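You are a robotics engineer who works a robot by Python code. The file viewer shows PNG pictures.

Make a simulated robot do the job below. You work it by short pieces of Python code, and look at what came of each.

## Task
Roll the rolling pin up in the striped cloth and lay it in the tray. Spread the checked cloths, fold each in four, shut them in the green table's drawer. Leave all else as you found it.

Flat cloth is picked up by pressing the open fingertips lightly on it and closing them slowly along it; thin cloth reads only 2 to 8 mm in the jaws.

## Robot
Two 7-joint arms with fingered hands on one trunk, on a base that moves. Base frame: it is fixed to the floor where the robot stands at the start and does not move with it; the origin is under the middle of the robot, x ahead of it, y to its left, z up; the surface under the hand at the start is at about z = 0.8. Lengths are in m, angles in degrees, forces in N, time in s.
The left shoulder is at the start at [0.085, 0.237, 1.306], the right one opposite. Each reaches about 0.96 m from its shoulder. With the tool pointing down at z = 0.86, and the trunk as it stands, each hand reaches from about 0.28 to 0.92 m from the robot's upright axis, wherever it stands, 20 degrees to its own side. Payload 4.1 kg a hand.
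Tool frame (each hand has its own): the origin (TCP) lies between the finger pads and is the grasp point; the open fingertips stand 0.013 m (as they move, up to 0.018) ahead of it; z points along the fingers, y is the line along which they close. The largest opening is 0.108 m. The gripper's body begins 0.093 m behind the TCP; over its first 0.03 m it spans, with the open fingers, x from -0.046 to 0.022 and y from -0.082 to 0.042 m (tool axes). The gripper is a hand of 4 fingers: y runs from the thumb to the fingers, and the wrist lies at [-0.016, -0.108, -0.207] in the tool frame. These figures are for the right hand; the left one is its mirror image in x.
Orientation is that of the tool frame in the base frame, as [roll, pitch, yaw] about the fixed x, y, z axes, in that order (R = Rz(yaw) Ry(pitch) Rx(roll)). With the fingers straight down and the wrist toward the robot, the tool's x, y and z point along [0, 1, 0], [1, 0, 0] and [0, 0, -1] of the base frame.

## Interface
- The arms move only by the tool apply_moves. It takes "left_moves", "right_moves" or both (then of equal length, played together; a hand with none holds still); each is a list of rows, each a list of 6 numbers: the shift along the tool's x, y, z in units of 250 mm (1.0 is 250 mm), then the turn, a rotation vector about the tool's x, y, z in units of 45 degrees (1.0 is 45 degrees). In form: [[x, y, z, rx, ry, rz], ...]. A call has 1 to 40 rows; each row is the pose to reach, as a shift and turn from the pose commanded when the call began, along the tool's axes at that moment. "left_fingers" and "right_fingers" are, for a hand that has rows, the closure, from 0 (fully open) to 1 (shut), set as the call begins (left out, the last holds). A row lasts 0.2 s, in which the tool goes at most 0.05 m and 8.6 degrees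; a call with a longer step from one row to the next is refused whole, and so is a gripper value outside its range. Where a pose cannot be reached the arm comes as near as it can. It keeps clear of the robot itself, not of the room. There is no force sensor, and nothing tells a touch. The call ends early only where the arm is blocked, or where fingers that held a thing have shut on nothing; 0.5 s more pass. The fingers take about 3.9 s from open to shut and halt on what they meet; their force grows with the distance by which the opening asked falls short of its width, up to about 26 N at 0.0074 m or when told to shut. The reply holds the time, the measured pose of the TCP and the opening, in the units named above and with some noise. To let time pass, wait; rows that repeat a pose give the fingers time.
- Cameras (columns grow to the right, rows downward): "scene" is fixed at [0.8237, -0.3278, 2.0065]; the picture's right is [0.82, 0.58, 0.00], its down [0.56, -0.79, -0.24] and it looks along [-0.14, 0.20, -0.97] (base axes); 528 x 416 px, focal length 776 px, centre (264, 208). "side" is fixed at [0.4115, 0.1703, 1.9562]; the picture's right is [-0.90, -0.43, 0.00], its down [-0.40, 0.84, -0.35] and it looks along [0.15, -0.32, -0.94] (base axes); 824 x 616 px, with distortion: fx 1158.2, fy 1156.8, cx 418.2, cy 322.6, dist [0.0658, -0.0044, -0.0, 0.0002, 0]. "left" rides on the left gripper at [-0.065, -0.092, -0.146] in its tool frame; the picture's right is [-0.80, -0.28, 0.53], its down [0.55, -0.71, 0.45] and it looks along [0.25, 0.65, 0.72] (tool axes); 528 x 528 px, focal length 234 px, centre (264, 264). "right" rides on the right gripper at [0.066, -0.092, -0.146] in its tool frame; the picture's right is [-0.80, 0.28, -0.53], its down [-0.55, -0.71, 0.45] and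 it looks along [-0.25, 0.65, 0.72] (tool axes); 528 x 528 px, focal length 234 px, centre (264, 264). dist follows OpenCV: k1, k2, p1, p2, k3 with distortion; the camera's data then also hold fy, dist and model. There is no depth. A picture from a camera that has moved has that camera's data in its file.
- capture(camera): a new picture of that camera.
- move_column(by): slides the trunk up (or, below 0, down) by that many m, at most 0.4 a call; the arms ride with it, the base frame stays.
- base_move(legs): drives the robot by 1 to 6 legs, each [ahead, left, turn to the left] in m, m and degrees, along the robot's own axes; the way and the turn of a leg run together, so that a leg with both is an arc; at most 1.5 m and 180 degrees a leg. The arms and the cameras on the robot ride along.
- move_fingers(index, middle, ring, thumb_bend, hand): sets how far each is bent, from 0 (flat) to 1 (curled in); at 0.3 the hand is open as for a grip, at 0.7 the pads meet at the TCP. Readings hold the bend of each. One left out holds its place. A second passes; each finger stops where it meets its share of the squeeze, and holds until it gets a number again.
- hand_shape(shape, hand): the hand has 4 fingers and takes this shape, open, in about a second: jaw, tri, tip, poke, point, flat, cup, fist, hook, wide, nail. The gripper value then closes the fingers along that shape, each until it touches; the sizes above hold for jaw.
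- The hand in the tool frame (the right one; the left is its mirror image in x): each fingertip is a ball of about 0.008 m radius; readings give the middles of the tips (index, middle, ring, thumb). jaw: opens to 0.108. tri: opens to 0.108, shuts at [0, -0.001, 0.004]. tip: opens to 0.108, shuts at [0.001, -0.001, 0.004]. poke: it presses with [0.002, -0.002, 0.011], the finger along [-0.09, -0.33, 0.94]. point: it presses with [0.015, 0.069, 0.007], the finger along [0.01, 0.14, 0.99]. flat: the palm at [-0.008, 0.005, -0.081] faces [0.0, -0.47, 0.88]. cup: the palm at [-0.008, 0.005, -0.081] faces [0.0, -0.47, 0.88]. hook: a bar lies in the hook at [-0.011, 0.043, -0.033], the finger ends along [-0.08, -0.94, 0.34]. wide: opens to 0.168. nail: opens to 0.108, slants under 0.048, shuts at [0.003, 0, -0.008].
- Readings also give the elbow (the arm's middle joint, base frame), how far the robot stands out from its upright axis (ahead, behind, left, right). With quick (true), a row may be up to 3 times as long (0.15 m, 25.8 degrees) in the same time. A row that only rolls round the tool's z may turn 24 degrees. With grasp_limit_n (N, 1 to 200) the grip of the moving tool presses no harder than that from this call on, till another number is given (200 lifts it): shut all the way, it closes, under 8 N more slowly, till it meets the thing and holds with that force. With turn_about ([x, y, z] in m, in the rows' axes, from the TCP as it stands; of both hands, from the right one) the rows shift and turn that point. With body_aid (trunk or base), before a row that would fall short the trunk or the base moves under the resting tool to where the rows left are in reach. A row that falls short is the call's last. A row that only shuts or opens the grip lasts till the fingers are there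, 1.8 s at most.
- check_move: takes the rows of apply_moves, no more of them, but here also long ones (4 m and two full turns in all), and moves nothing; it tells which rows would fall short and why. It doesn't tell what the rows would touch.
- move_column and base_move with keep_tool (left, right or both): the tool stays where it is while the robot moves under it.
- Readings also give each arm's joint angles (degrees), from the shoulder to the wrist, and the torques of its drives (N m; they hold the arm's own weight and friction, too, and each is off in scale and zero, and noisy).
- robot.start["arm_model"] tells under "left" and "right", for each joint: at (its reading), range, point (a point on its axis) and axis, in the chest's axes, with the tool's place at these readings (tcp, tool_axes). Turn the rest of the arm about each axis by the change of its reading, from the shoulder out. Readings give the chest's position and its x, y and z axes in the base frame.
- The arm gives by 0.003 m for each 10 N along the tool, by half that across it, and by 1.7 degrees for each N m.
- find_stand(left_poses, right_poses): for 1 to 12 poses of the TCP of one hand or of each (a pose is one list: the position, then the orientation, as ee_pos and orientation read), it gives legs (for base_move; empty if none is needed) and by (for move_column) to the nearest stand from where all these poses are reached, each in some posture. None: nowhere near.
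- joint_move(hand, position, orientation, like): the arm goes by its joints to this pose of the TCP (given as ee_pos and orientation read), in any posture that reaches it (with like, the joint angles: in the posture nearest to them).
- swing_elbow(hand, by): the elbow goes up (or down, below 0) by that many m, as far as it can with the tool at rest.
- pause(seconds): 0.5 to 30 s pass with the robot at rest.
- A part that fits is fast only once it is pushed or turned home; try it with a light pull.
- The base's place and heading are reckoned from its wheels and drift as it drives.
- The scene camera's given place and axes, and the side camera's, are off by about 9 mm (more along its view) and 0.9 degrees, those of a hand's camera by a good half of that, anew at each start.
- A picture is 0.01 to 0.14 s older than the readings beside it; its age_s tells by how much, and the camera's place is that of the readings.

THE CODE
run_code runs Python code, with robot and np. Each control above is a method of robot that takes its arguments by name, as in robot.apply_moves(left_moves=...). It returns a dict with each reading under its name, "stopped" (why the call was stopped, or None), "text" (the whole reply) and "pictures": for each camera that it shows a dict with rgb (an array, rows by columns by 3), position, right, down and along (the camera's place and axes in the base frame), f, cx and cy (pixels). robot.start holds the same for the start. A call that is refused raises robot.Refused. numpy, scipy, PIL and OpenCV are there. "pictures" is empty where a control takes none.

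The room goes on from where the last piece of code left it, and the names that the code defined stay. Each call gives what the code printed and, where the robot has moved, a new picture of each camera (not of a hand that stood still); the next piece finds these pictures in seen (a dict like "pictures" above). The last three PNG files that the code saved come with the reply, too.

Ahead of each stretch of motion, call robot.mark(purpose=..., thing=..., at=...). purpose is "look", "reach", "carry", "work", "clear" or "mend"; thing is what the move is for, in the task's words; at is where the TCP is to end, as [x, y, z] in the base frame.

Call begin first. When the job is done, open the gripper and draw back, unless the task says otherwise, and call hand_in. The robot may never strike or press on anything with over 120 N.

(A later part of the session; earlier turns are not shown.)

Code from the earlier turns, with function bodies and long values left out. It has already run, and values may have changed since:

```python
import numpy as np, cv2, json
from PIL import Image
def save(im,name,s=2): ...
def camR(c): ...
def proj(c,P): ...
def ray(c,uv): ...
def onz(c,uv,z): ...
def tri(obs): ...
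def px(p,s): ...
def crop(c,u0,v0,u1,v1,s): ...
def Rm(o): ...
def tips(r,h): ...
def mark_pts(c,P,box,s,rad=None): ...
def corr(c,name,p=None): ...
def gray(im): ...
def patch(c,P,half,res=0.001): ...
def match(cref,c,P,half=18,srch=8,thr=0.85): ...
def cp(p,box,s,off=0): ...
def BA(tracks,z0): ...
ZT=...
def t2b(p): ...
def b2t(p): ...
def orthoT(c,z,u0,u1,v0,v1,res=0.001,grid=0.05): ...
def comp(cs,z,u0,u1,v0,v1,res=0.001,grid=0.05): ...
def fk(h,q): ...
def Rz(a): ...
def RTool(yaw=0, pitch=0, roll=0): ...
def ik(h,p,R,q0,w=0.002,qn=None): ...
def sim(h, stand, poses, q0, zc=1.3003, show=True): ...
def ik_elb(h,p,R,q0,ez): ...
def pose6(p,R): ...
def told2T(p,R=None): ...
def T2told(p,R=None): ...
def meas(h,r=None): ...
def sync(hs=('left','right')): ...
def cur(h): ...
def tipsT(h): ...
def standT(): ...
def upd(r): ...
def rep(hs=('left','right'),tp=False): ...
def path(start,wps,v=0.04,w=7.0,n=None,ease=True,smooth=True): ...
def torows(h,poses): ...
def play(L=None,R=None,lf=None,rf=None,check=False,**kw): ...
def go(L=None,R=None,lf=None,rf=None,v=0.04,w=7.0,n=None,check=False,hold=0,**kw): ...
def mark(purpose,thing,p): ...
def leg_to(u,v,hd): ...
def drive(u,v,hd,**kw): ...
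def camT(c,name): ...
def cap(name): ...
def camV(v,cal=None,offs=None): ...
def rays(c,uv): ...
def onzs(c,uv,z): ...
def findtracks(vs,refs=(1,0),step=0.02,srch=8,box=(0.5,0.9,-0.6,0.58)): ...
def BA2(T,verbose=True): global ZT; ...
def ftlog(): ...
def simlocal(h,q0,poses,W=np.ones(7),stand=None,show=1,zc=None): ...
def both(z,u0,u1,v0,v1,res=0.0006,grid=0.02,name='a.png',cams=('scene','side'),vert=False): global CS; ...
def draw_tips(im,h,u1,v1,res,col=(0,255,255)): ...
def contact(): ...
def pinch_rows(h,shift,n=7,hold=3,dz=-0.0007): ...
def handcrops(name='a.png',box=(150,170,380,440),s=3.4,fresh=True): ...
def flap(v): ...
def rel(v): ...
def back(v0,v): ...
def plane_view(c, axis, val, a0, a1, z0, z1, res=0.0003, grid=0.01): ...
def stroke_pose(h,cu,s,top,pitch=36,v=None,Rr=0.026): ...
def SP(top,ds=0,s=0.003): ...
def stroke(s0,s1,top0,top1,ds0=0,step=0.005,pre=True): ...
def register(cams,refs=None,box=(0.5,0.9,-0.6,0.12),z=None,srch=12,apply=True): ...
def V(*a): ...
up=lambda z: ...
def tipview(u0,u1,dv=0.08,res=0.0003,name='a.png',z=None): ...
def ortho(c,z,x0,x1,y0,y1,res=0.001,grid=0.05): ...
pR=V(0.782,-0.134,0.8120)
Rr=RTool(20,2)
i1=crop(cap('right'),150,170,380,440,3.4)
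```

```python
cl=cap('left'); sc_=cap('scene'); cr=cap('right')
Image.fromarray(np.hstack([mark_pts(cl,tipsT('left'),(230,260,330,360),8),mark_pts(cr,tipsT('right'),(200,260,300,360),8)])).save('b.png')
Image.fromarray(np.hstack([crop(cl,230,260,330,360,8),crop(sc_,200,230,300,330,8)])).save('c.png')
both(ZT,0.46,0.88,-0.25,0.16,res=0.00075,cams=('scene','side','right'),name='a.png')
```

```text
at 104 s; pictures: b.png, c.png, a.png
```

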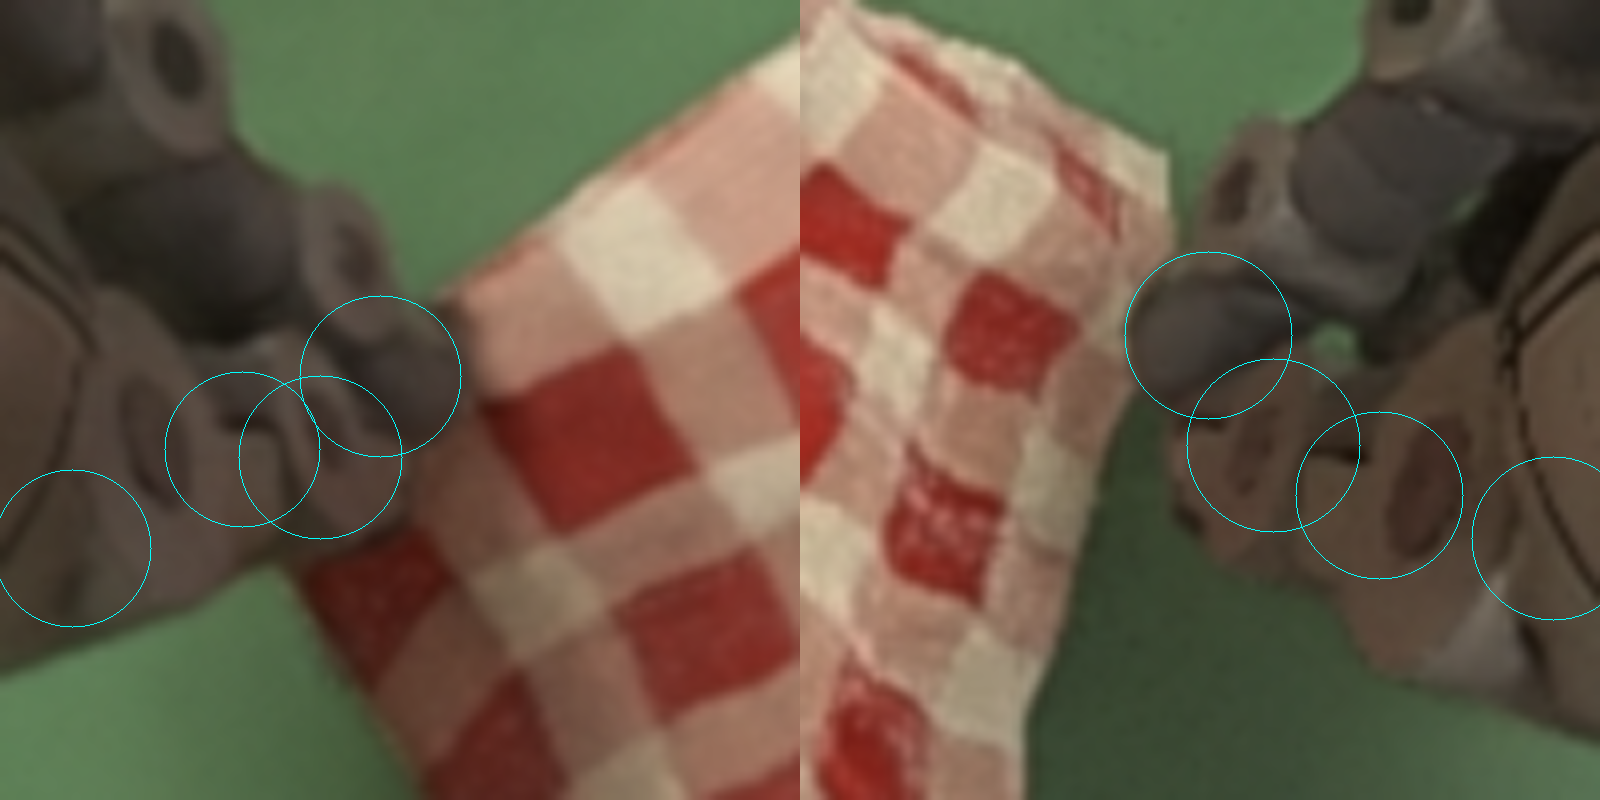

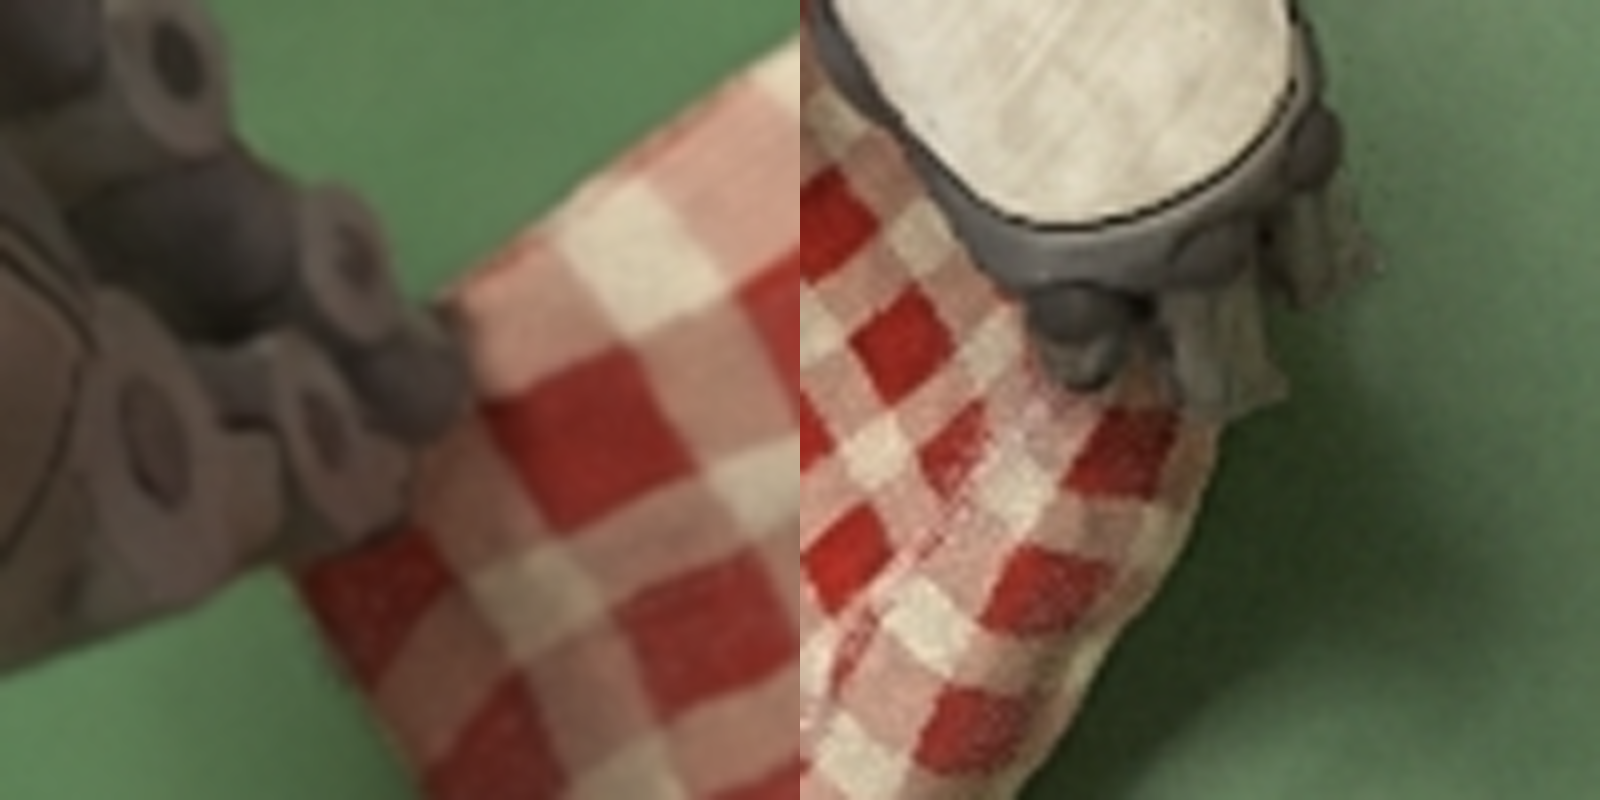

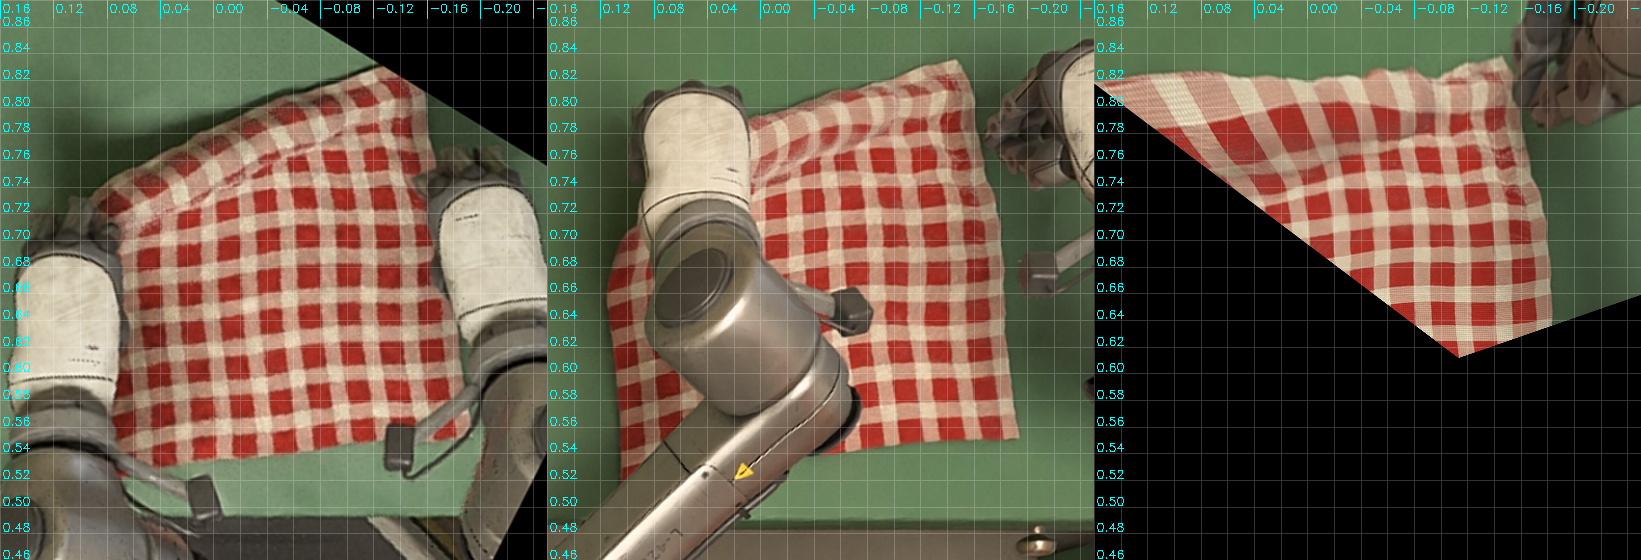

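```python
mark('mend','red checked cloth',(0.797,-0.128,0.811))
yw=-28; Rr=RTool(yw,2); yv=Rr[:,1]*V(1,1,0)
pR=V(0.832,-0.147,0.8108)-yv*(0.014+0.029)
print(pR)
go(R=[(pR+up(0.04),Rr),(pR+up(0.012),Rr),(pR,Rr)],rf=0.6,v=0.013,w=6); rep(('right',),True)
c=cap('right'); Image.fromarray(draw_tips(ortho(c,ZT,0.70,0.87,-0.21,-0.04,0.0003,0.02),'right',0.87,-0.04,0.0003)).save('b.png')
```

```text
[ 0.7941 -0.1268  0.8108]
t 107.4 stand [ 0.096 -0.051  0.188] chest z 1.3013
right p [ 0.795  -0.1264  0.814 ] err mm [0.9 0.4 3.2] deg [0.  0.1 0.2] gap 0.0446 bend [0.54, 0.54, 0.54, 0.53] elb [ 0.453 -0.335  1.04 ]
   q [43.0, 16.8, -61.6, 75.2, 6.6, -82.6, 92.4] tq [12.13, 1.72, 5.12, 3.45, -0.99, 0.05, -0.15]
   tips [[0.0095, 0.0288, 0.004], [-0.0089, 0.0295, 0.0042], [-0.0292, 0.0306, 0.0], [-0.0024, -0.0291, 0.0029]] z [0.811  0.8108 0.815  0.8101]
at 107 s; pictures: scene, right, side, b.png
```

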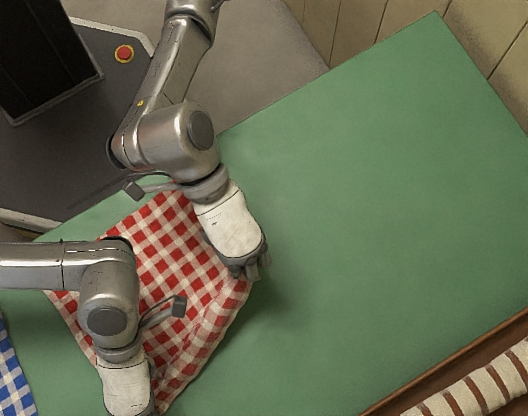

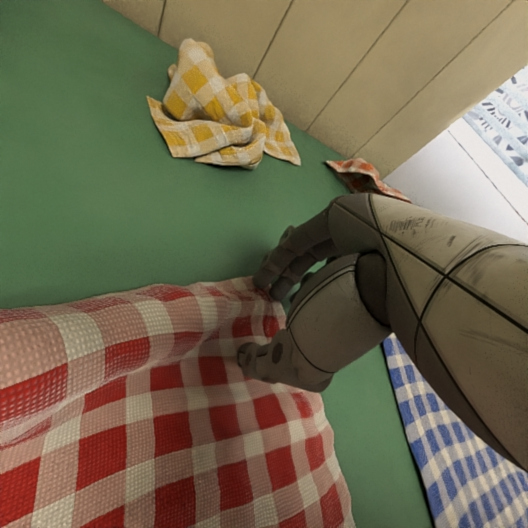

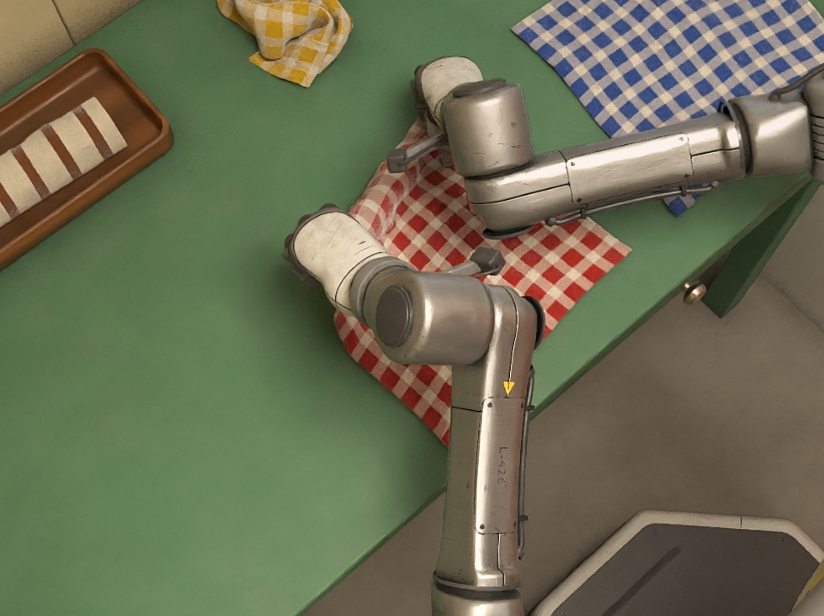

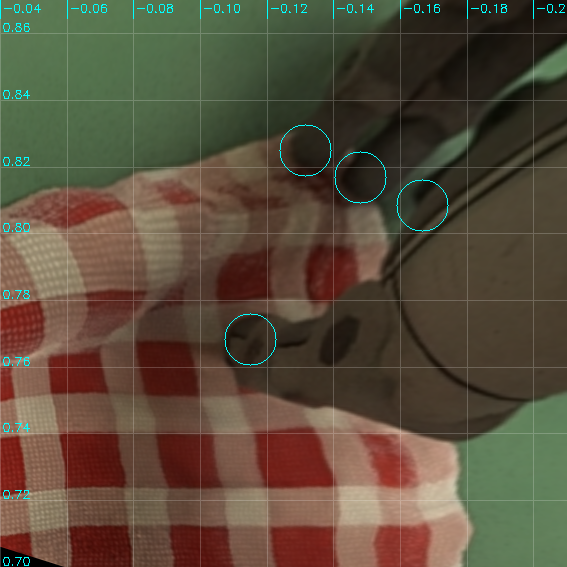

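```python
play(R=pinch_rows('right',-0.006,n=5,hold=0,dz=0),rf=0.88); rep(('right',),True)
i1=crop(cap('right'),200,240,330,380,4)
play(R=[cur('right')],rf=1); rep(('right',),True)
i2=crop(cap('right'),200,240,330,380,4)
p,R=cur('right')
go(R=[(p+V(-0.004,0,0.022),R)],v=0.01); rep(('right',),True)
Image.fromarray(np.hstack([i1,i2,crop(cap('right'),200,240,330,380,4)])).save('a.png')
```

```text
t 108.9 stand [ 0.096 -0.051  0.188] chest z 1.3006
right p [ 0.7898 -0.124   0.8122] err mm [ 1.  -0.   1.4] deg [-0.2 -0.1  0.2] gap 0.0087 bend [0.7, 0.71, 0.7, 0.67] elb [ 0.453 -0.337  1.039]
   q [43.0, 17.1, -62.8, 76.2, 6.5, -83.3, 93.8] tq [13.19, 1.09, 5.55, 4.22, -1.29, -0.01, -0.08]
   tips [[0.0091, 0.0078, 0.0021], [-0.0096, 0.0063, 0.0017], [-0.028, 0.0074, 0.0], [0.0017, -0.005, 0.0003]] z [0.8104 0.8108 0.8125 0.8117]
t 110.0 stand [ 0.096 -0.051  0.188] chest z 1.3006
right p [ 0.7899 -0.1239  0.8129] err mm [1.2 0.1 2.1] deg [-0.1 -0.3  0.2] gap 0.0014 bend [0.7, 0.71, 0.71, 0.69] elb [ 0.453 -0.337  1.039]
   q [43.0, 17.1, -62.8, 76.3, 6.5, -83.3, 93.8] tq [11.94, 0.34, 5.34, 3.45, -0.74, -0.16, -0.16]
   tips [[0.0103, 0.0046, 0.0037], [-0.0098, 0.0039, 0.0031], [-0.0278, 0.0023, -0.0001], [0.0022, -0.0018, 0.0003]] z [0.8094 0.81   0.8131 0.8125]
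STOPPED: stopped in row 4 (right hand): the held thing left the tool; the commanded pose is now the measured one
!! off right [ 0.0007 -0.0002  0.    ]
t: 111.4
left_ee_pos: [0.6927, -0.2073, 0.8997]
left_orientation: [166.1, 0.1, 69.2]
left_finger_gap: 0.0
left_shape: jaw
left_bend: [0.7, 0.71, 0.72, 0.7]
left_fingertips: [[-0.0097, 0.0021, 0.0045], [0.0076, 0.004, 0.0056], [0.0263, 0.0009, -0.0001], [-0.0015, -0.003, 0.003]]
left_joint angles: [15.6, 14.4, -34.8, 108.9, -14.1, -75.0, 45.3]
left_joint torques: [15.53, 0.54, 2.86, 8.32, -1.5, 0.8
t 111.4 stand [ 0.096 -0.051  0.188] chest z 1.3005
right p [ 0.7855 -0.1239  0.8328] err mm [0. 0. 0.] deg [0. 0. 0.] gap 0.0 bend [0.67, 0.74, 0.72, 0.74] elb [ 0.455 -0.343  1.041]
   q [43.1, 18.0, -61.4, 80.2, 6.9, -86.7, 92.7] tq [14.85, 0.97, 6.73, 4.16, -2.11, 0.08, -0.16]
   tips [[0.0104, 0.0064, 0.0051], [-0.0115, -0.0045, -0.0005], [-0.0282, -0.0003, 0.0003], [0.0026, 0.0009, 0.0004]] z [0.8279 0.8332 0.8325 0.8324]
at 111 s; pictures: scene, right, side, a.png
```

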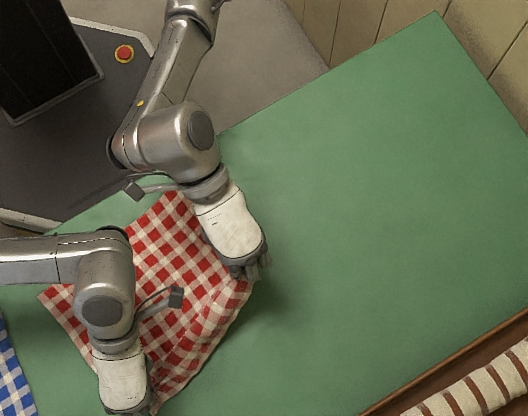

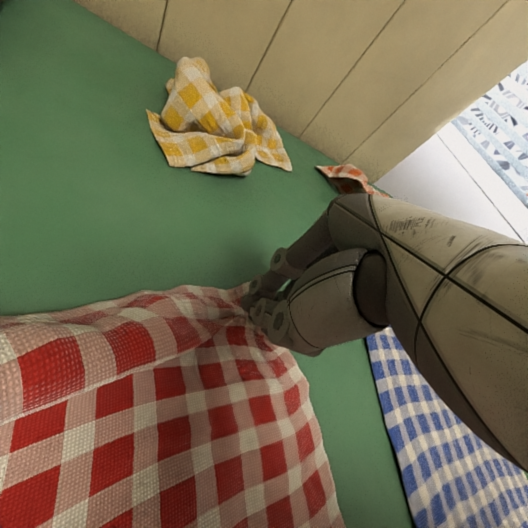

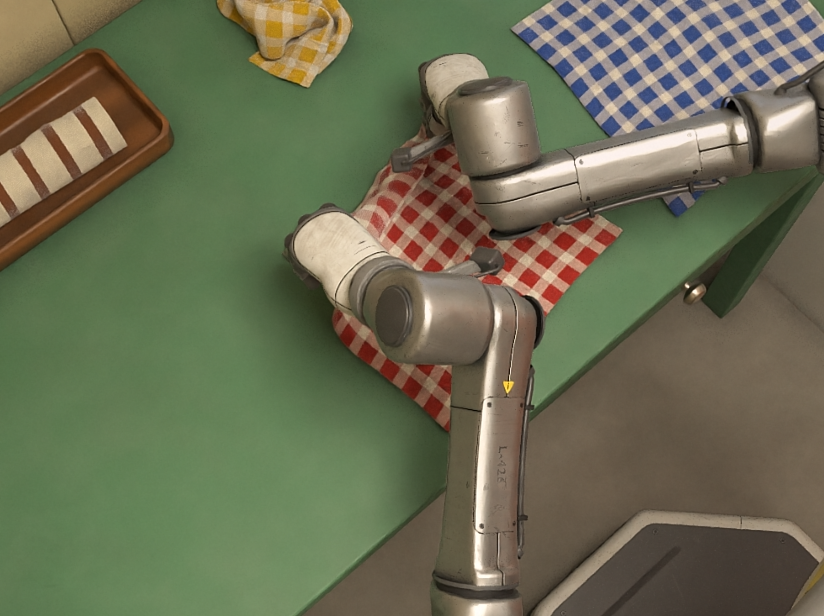

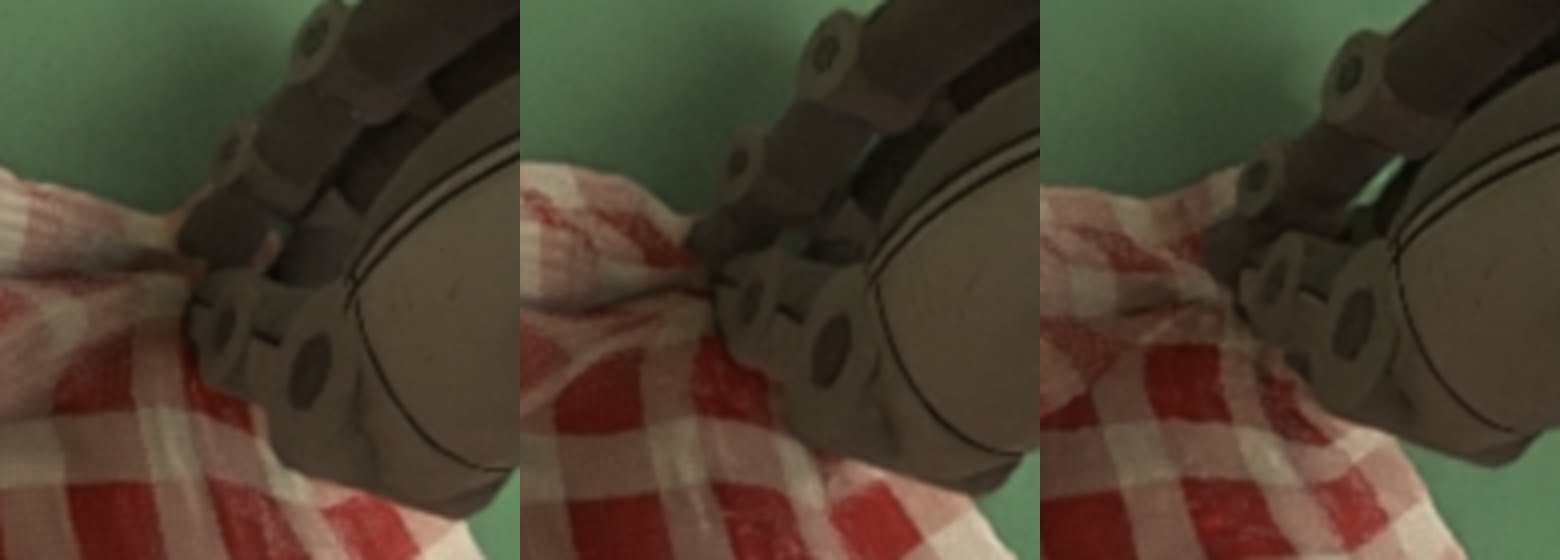

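```python
cr=cap('right'); cl=cap('left'); sc_=cap('scene'); sd_=cap('side')
Image.fromarray(np.hstack([crop(cr,130,220,350,440,3.6),crop(sd_,340,60,560,280,3.6)])).save('a.png')
Image.fromarray(np.hstack([crop(sc_,70,256,230,416,5),crop(cl,368,100,528,260,5)])).save('b.png')
print([ (k,proj(c,tipsT('right')[3])[0]) for k,c in [('l',cl),('sc',sc_),('sd',sd_)]])
```

```text
[('l', array([481.2244, 186.1595])), ('sc', array([146.0796, 388.0554])), ('sd', array([439.0829, 131.5304]))]
at 111 s; pictures: a.png, b.png
```

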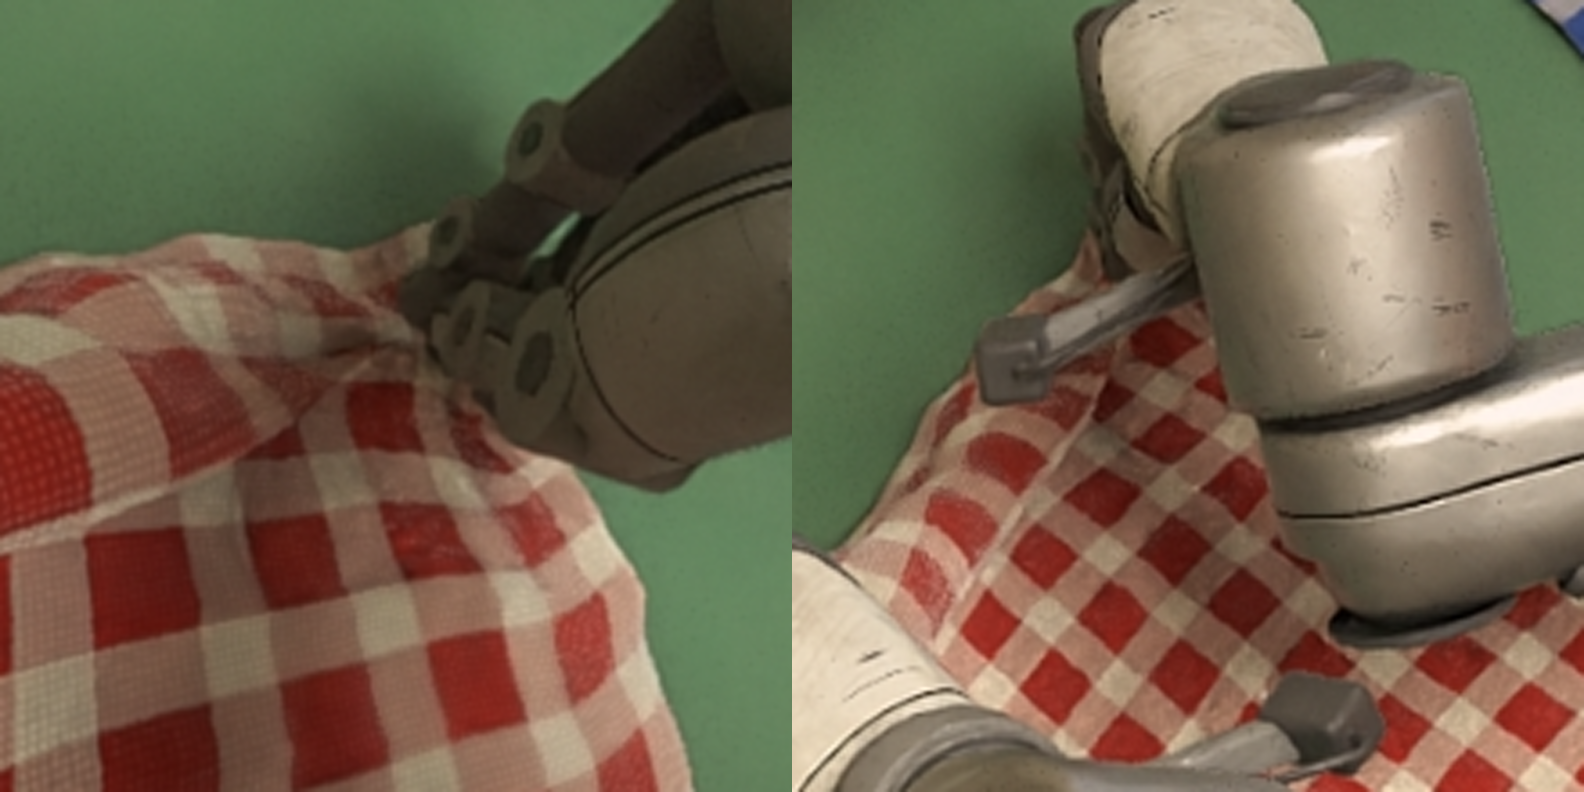

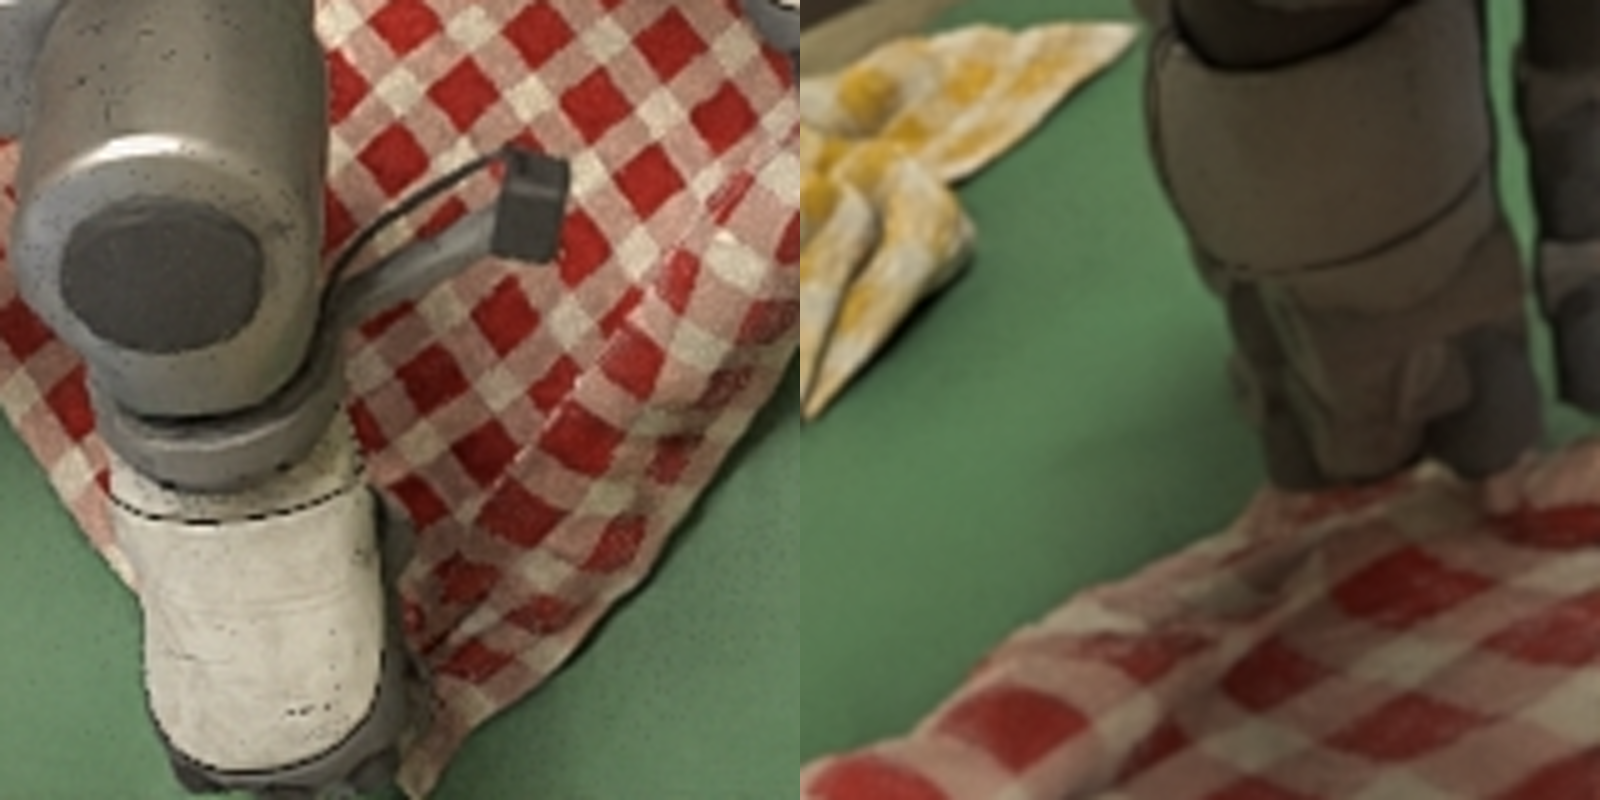

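```python
mark('work','red checked cloth',(0.58,-0.14,0.835))
go(R=[(V(0.77,-0.127,0.86),RTool(-24,5)),(V(0.735,-0.135,0.895),RTool(-16,11))],v=0.014,w=4); rep(('right',),True)
cr=cap('right'); cl=cap('left')
Image.fromarray(np.hstack([crop(cr,130,220,350,440,3.6),crop(cl,308,60,528,280,3.6)])).save('a.png')
```

```text
t 113.5 stand [ 0.096 -0.051  0.188] chest z 1.3005
right p [ 0.735  -0.1355  0.8951] err mm [-0.  -0.5  0.1] deg [-0.   0.2 -0. ] gap 0.0007 bend [0.68, 0.71, 0.71, 0.66] elb [ 0.433 -0.408  1.042]
   q [39.2, 27.5, -64.6, 102.9, -1.3, -91.0, 88.4] tq [12.26, 2.26, 7.42, 4.68, -2.16, -0.03, -0.11]
   tips [[0.0107, 0.0044, 0.0045], [-0.0092, 0.0021, 0.0025], [-0.0277, 0.0036, 0.0008], [0.0024, -0.0066, -0.0005]] z [0.8915 0.8931 0.895  0.8944]
at 113 s; pictures: scene, right, side, a.png
```

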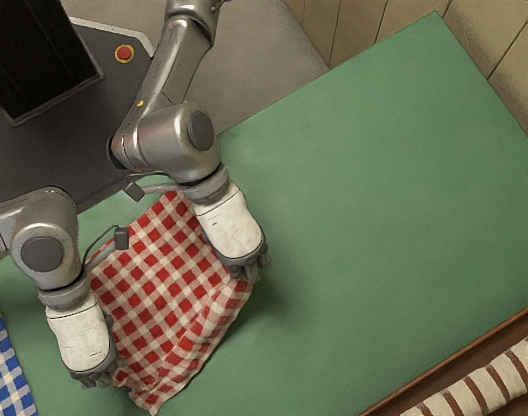

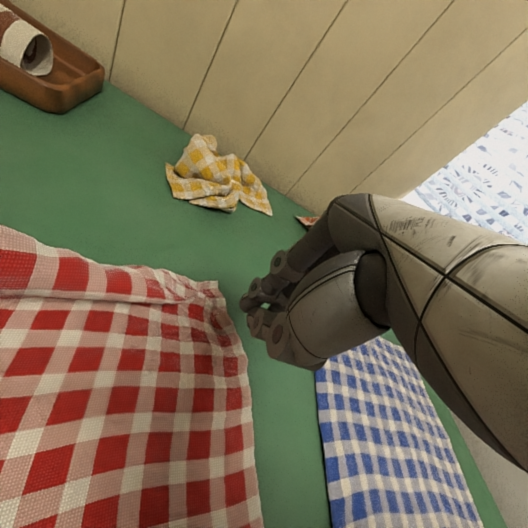

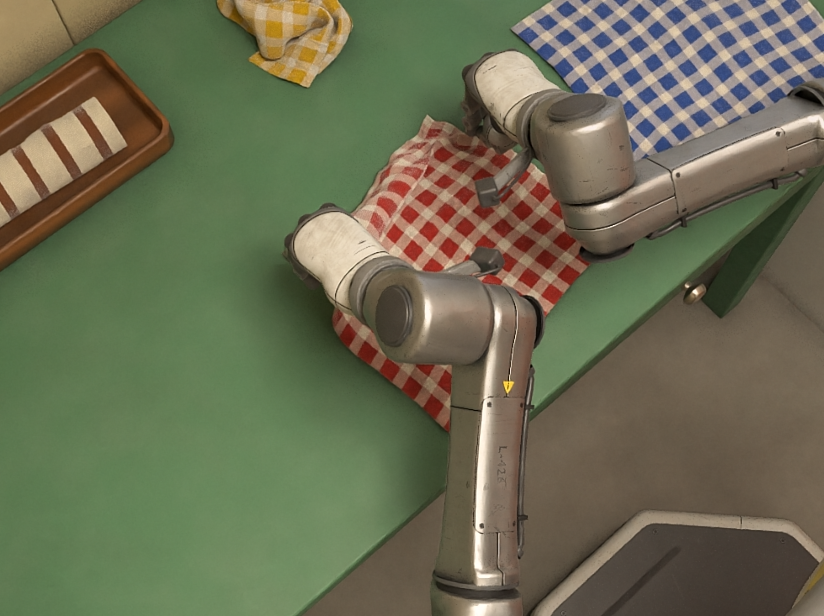

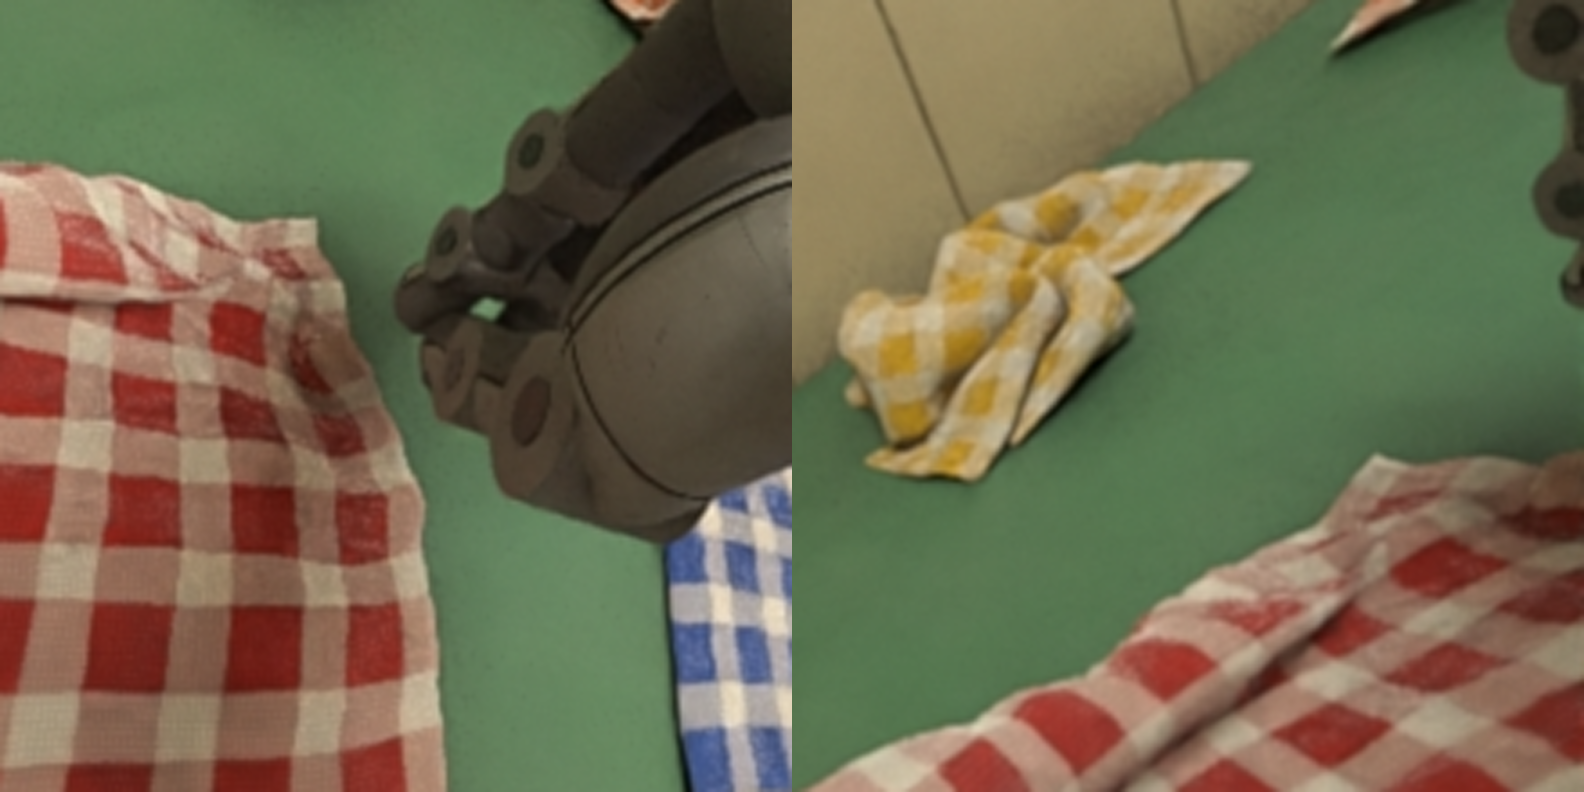

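```python
both(ZT,0.46,0.88,-0.25,0.16,res=0.00075,cams=('scene','side','right'),name='a.png')
def heightmap(cams,u0,u1,v0,v1,zs,res=0.001,win=13):
    best=None
    for z in zs:
        ims=[gray(ortho(c,z,u0,u1,v0,v1,res,0)) for c in cams]; sc=0;k=0
        N=[]
        for im in ims:
            im=cv2.GaussianBlur(im,(0,0),1.0); m=cv2.blur(im,(win,win)); N.append((im,m,np.sqrt(np.maximum(cv2.blur(im*im,(win,win))-m*m,4))))
        for i in range(len(N)):
            for j in range(i+1,len(N)):
                sc=sc+(cv2.blur(N[i][0]*N[j][0],(win,win))-N[i][1]*N[j][1])/(N[i][2]*N[j][2]);k+=1
        sc=sc/k
        if best is None: best=sc.copy();Z=np.full(sc.shape,z)
        else: m=sc>best;best[m]=sc[m];Z[m]=z
    return Z,best
def showheight(cams,u0,u1,v0,v1,zmax=0.86,name='b.png',s=4,thr=0.6):
    Z,b=heightmap(cams,u0,u1,v0,v1,np.arange(0.8,zmax,0.002))
    col=cv2.applyColorMap(np.clip((Z-0.8)/(zmax-0.8)*255,0,255).astype('u1'),cv2.COLORMAP_TURBO)[...,::-1].copy(); col[b<thr]=0
    col=cv2.resize(col,None,fx=s,fy=s,interpolation=cv2.INTER_NEAREST)
    for i in range(5,Z.shape[0],10):
        for j in range(5,Z.shape[1],10):
            if b[i,j]>thr: cv2.putText(col,'%d'%round((Z[i,j]-0.8)*1000),(j*s-8,i*s+4),0,0.4,(255,255,255),1)
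    o=ortho(cams[0],0.81,u0,u1,v0,v1,0.001/s,0.02); o=cv2.resize(o,(col.shape[1],col.shape[0]))
    Image.fromarray(np.hstack([o,col])).save(name); return Z,b
_=showheight([CS['right'],CS['side'],CS['scene']],0.70,0.85,-0.19,0.01)
```

```text
at 113 s; pictures: a.png, b.png
```

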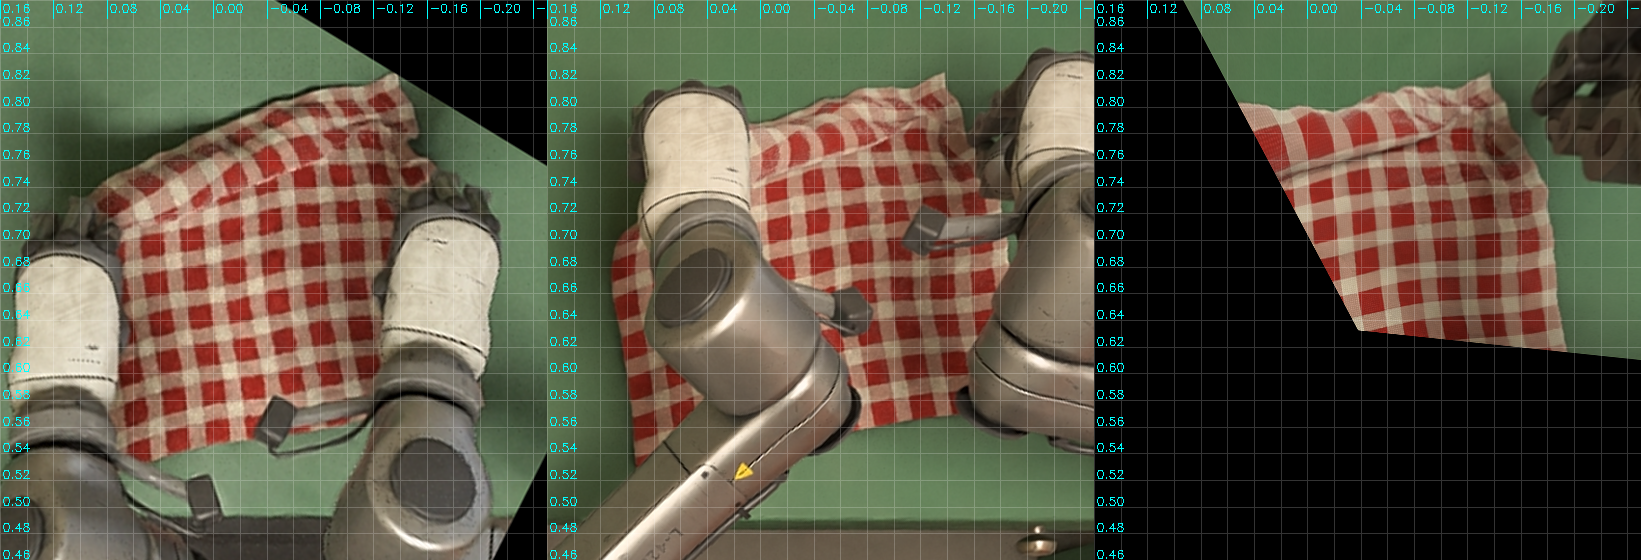

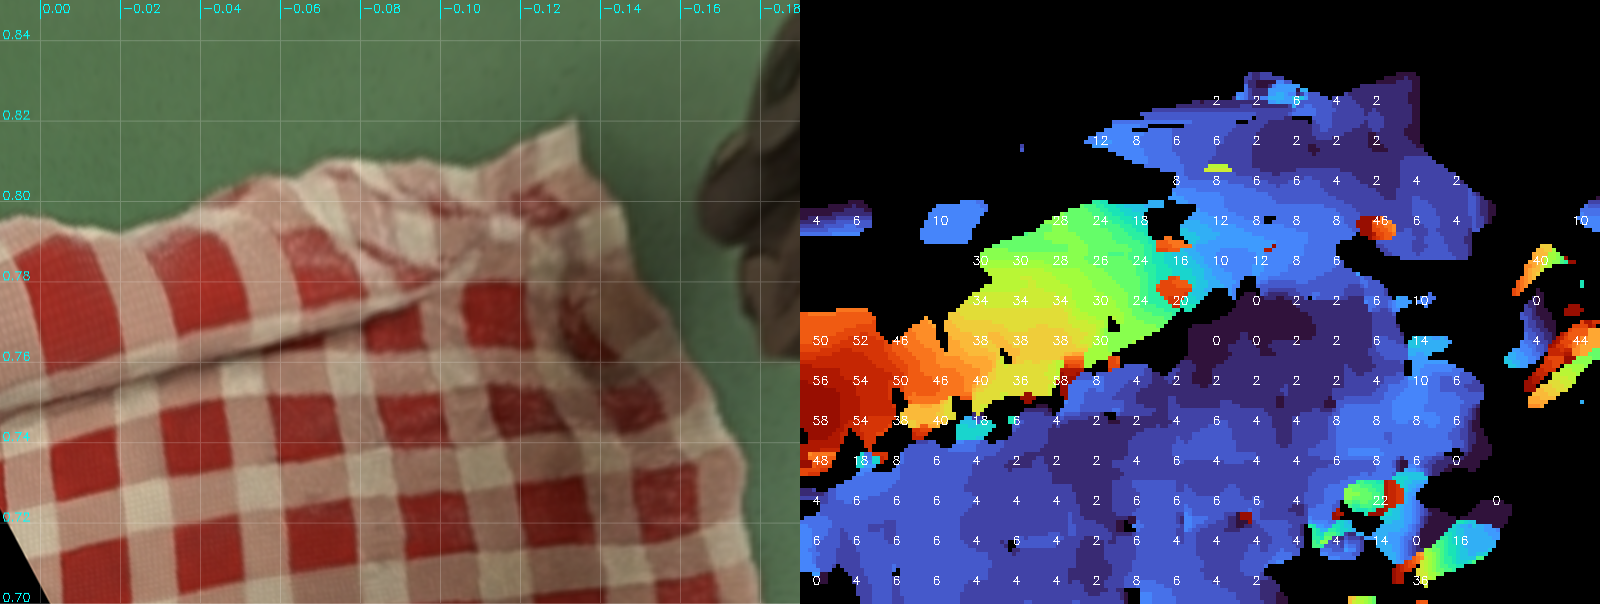

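```python
mark('mend','red checked cloth',(0.785,-0.095,0.812))
Rr=RTool(14,1.5); pR=V(0.786,-0.095,0.8128)
go(R=[(pR+up(0.055),Rr),(pR+up(0.012),Rr),(pR,Rr)],rf=0.5,v=0.013,w=5); rep(('right',),True)
i0=crop(cap('right'),200,240,330,380,4)
play(R=[cur('right')]*2,rf=1,grasp_limit_n=7); rep(('right',),True)
i1=crop(cap('right'),200,240,330,380,4)
Image.fromarray(np.hstack([i0,i1])).save('a.png')
```

```text
t 116.6 stand [ 0.096 -0.051  0.188] chest z 1.3
right p [ 0.7864 -0.0952  0.8142] err mm [ 0.4 -0.2  1.4] deg [-0.3 -0.1 -0.1] gap 0.0536 bend [0.5, 0.5, 0.5, 0.51] elb [ 0.463 -0.396  1.068]
   q [45.5, 27.1, -69.4, 83.8, 17.9, -56.6, 63.8] tq [13.88, 2.36, 7.09, 3.8, -1.33, 0.29, -0.12]
   tips [[0.008, 0.0344, 0.0039], [-0.0097, 0.0332, 0.004], [-0.0286, 0.0347, -0.0002], [-0.0034, -0.0348, 0.0032]] z [0.8112 0.8111 0.8155 0.8101]
t 119.9 stand [ 0.096 -0.051  0.188] chest z 1.3
right p [ 0.7868 -0.0948  0.8167] err mm [0.8 0.2 3.9] deg [-0.2 -0.4 -0.1] gap 0.0 bend [0.68, 0.7, 0.71, 0.7] elb [ 0.463 -0.396  1.068]
   q [45.5, 27.2, -69.2, 84.1, 17.7, -56.7, 63.9] tq [11.39, 2.2, 5.05, 2.47, -0.35, -0.07, -0.18]
   tips [[0.0083, 0.0039, 0.0049], [-0.0099, 0.0052, 0.0052], [-0.0285, 0.0006, 0.0006], [0.0001, -0.012, 0.0055]] z [0.8119 0.8117 0.8163 0.8108]
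at 120 s; pictures: scene, right, side, a.png
```

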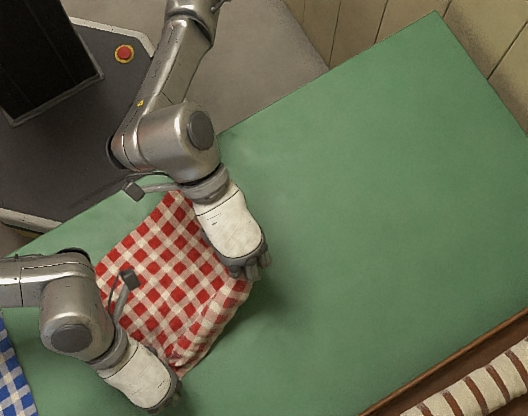

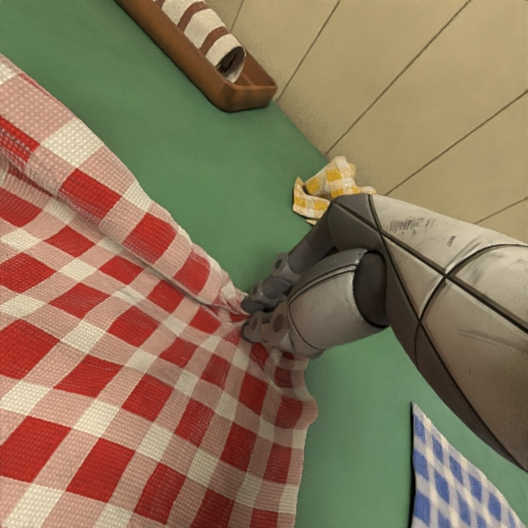

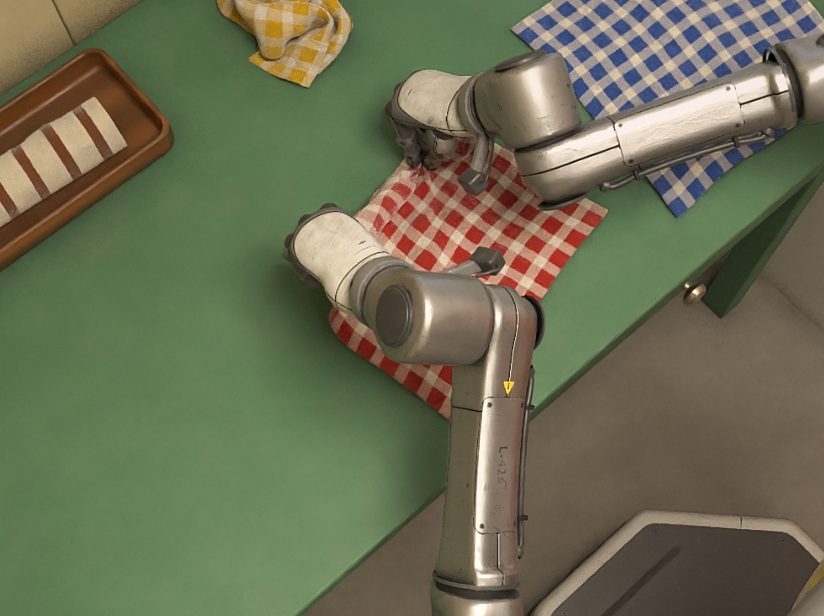

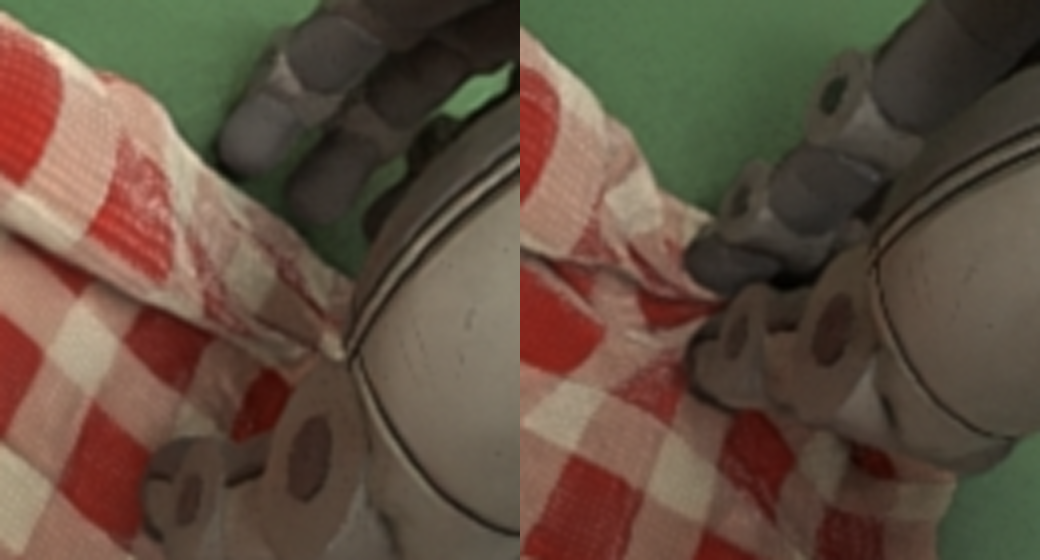

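```python
go(R=[(V(0.782,-0.097,0.835),RTool(14,2)),(V(0.765,-0.105,0.862),RTool(12,6))],v=0.012,w=4); rep(('right',),True)
cr=cap('right'); cl=cap('left')
Image.fromarray(np.hstack([crop(cr,130,220,350,440,3.6),crop(cl,308,60,528,280,3.6)])).save('a.png')
```

```text
t 122.0 stand [ 0.096 -0.051  0.188] chest z 1.2999
right p [ 0.765  -0.1051  0.8621] err mm [ 0.  -0.1  0.1] deg [ 0.  -0.   0.3] gap 0.0 bend [0.69, 0.7, 0.71, 0.7] elb [ 0.447 -0.427  1.068]
   q [42.8, 31.6, -66.6, 96.3, 12.0, -63.2, 67.6] tq [14.11, 3.4, 8.16, 3.99, -1.92, 0.43, -0.1]
   tips [[0.0083, 0.0039, 0.0049], [-0.0088, 0.0043, 0.0055], [-0.0285, 0.0006, 0.0006], [0.0003, -0.0106, 0.0055]] z [0.8576 0.8571 0.8616 0.8555]
at 122 s; pictures: scene, right, side, a.png
```

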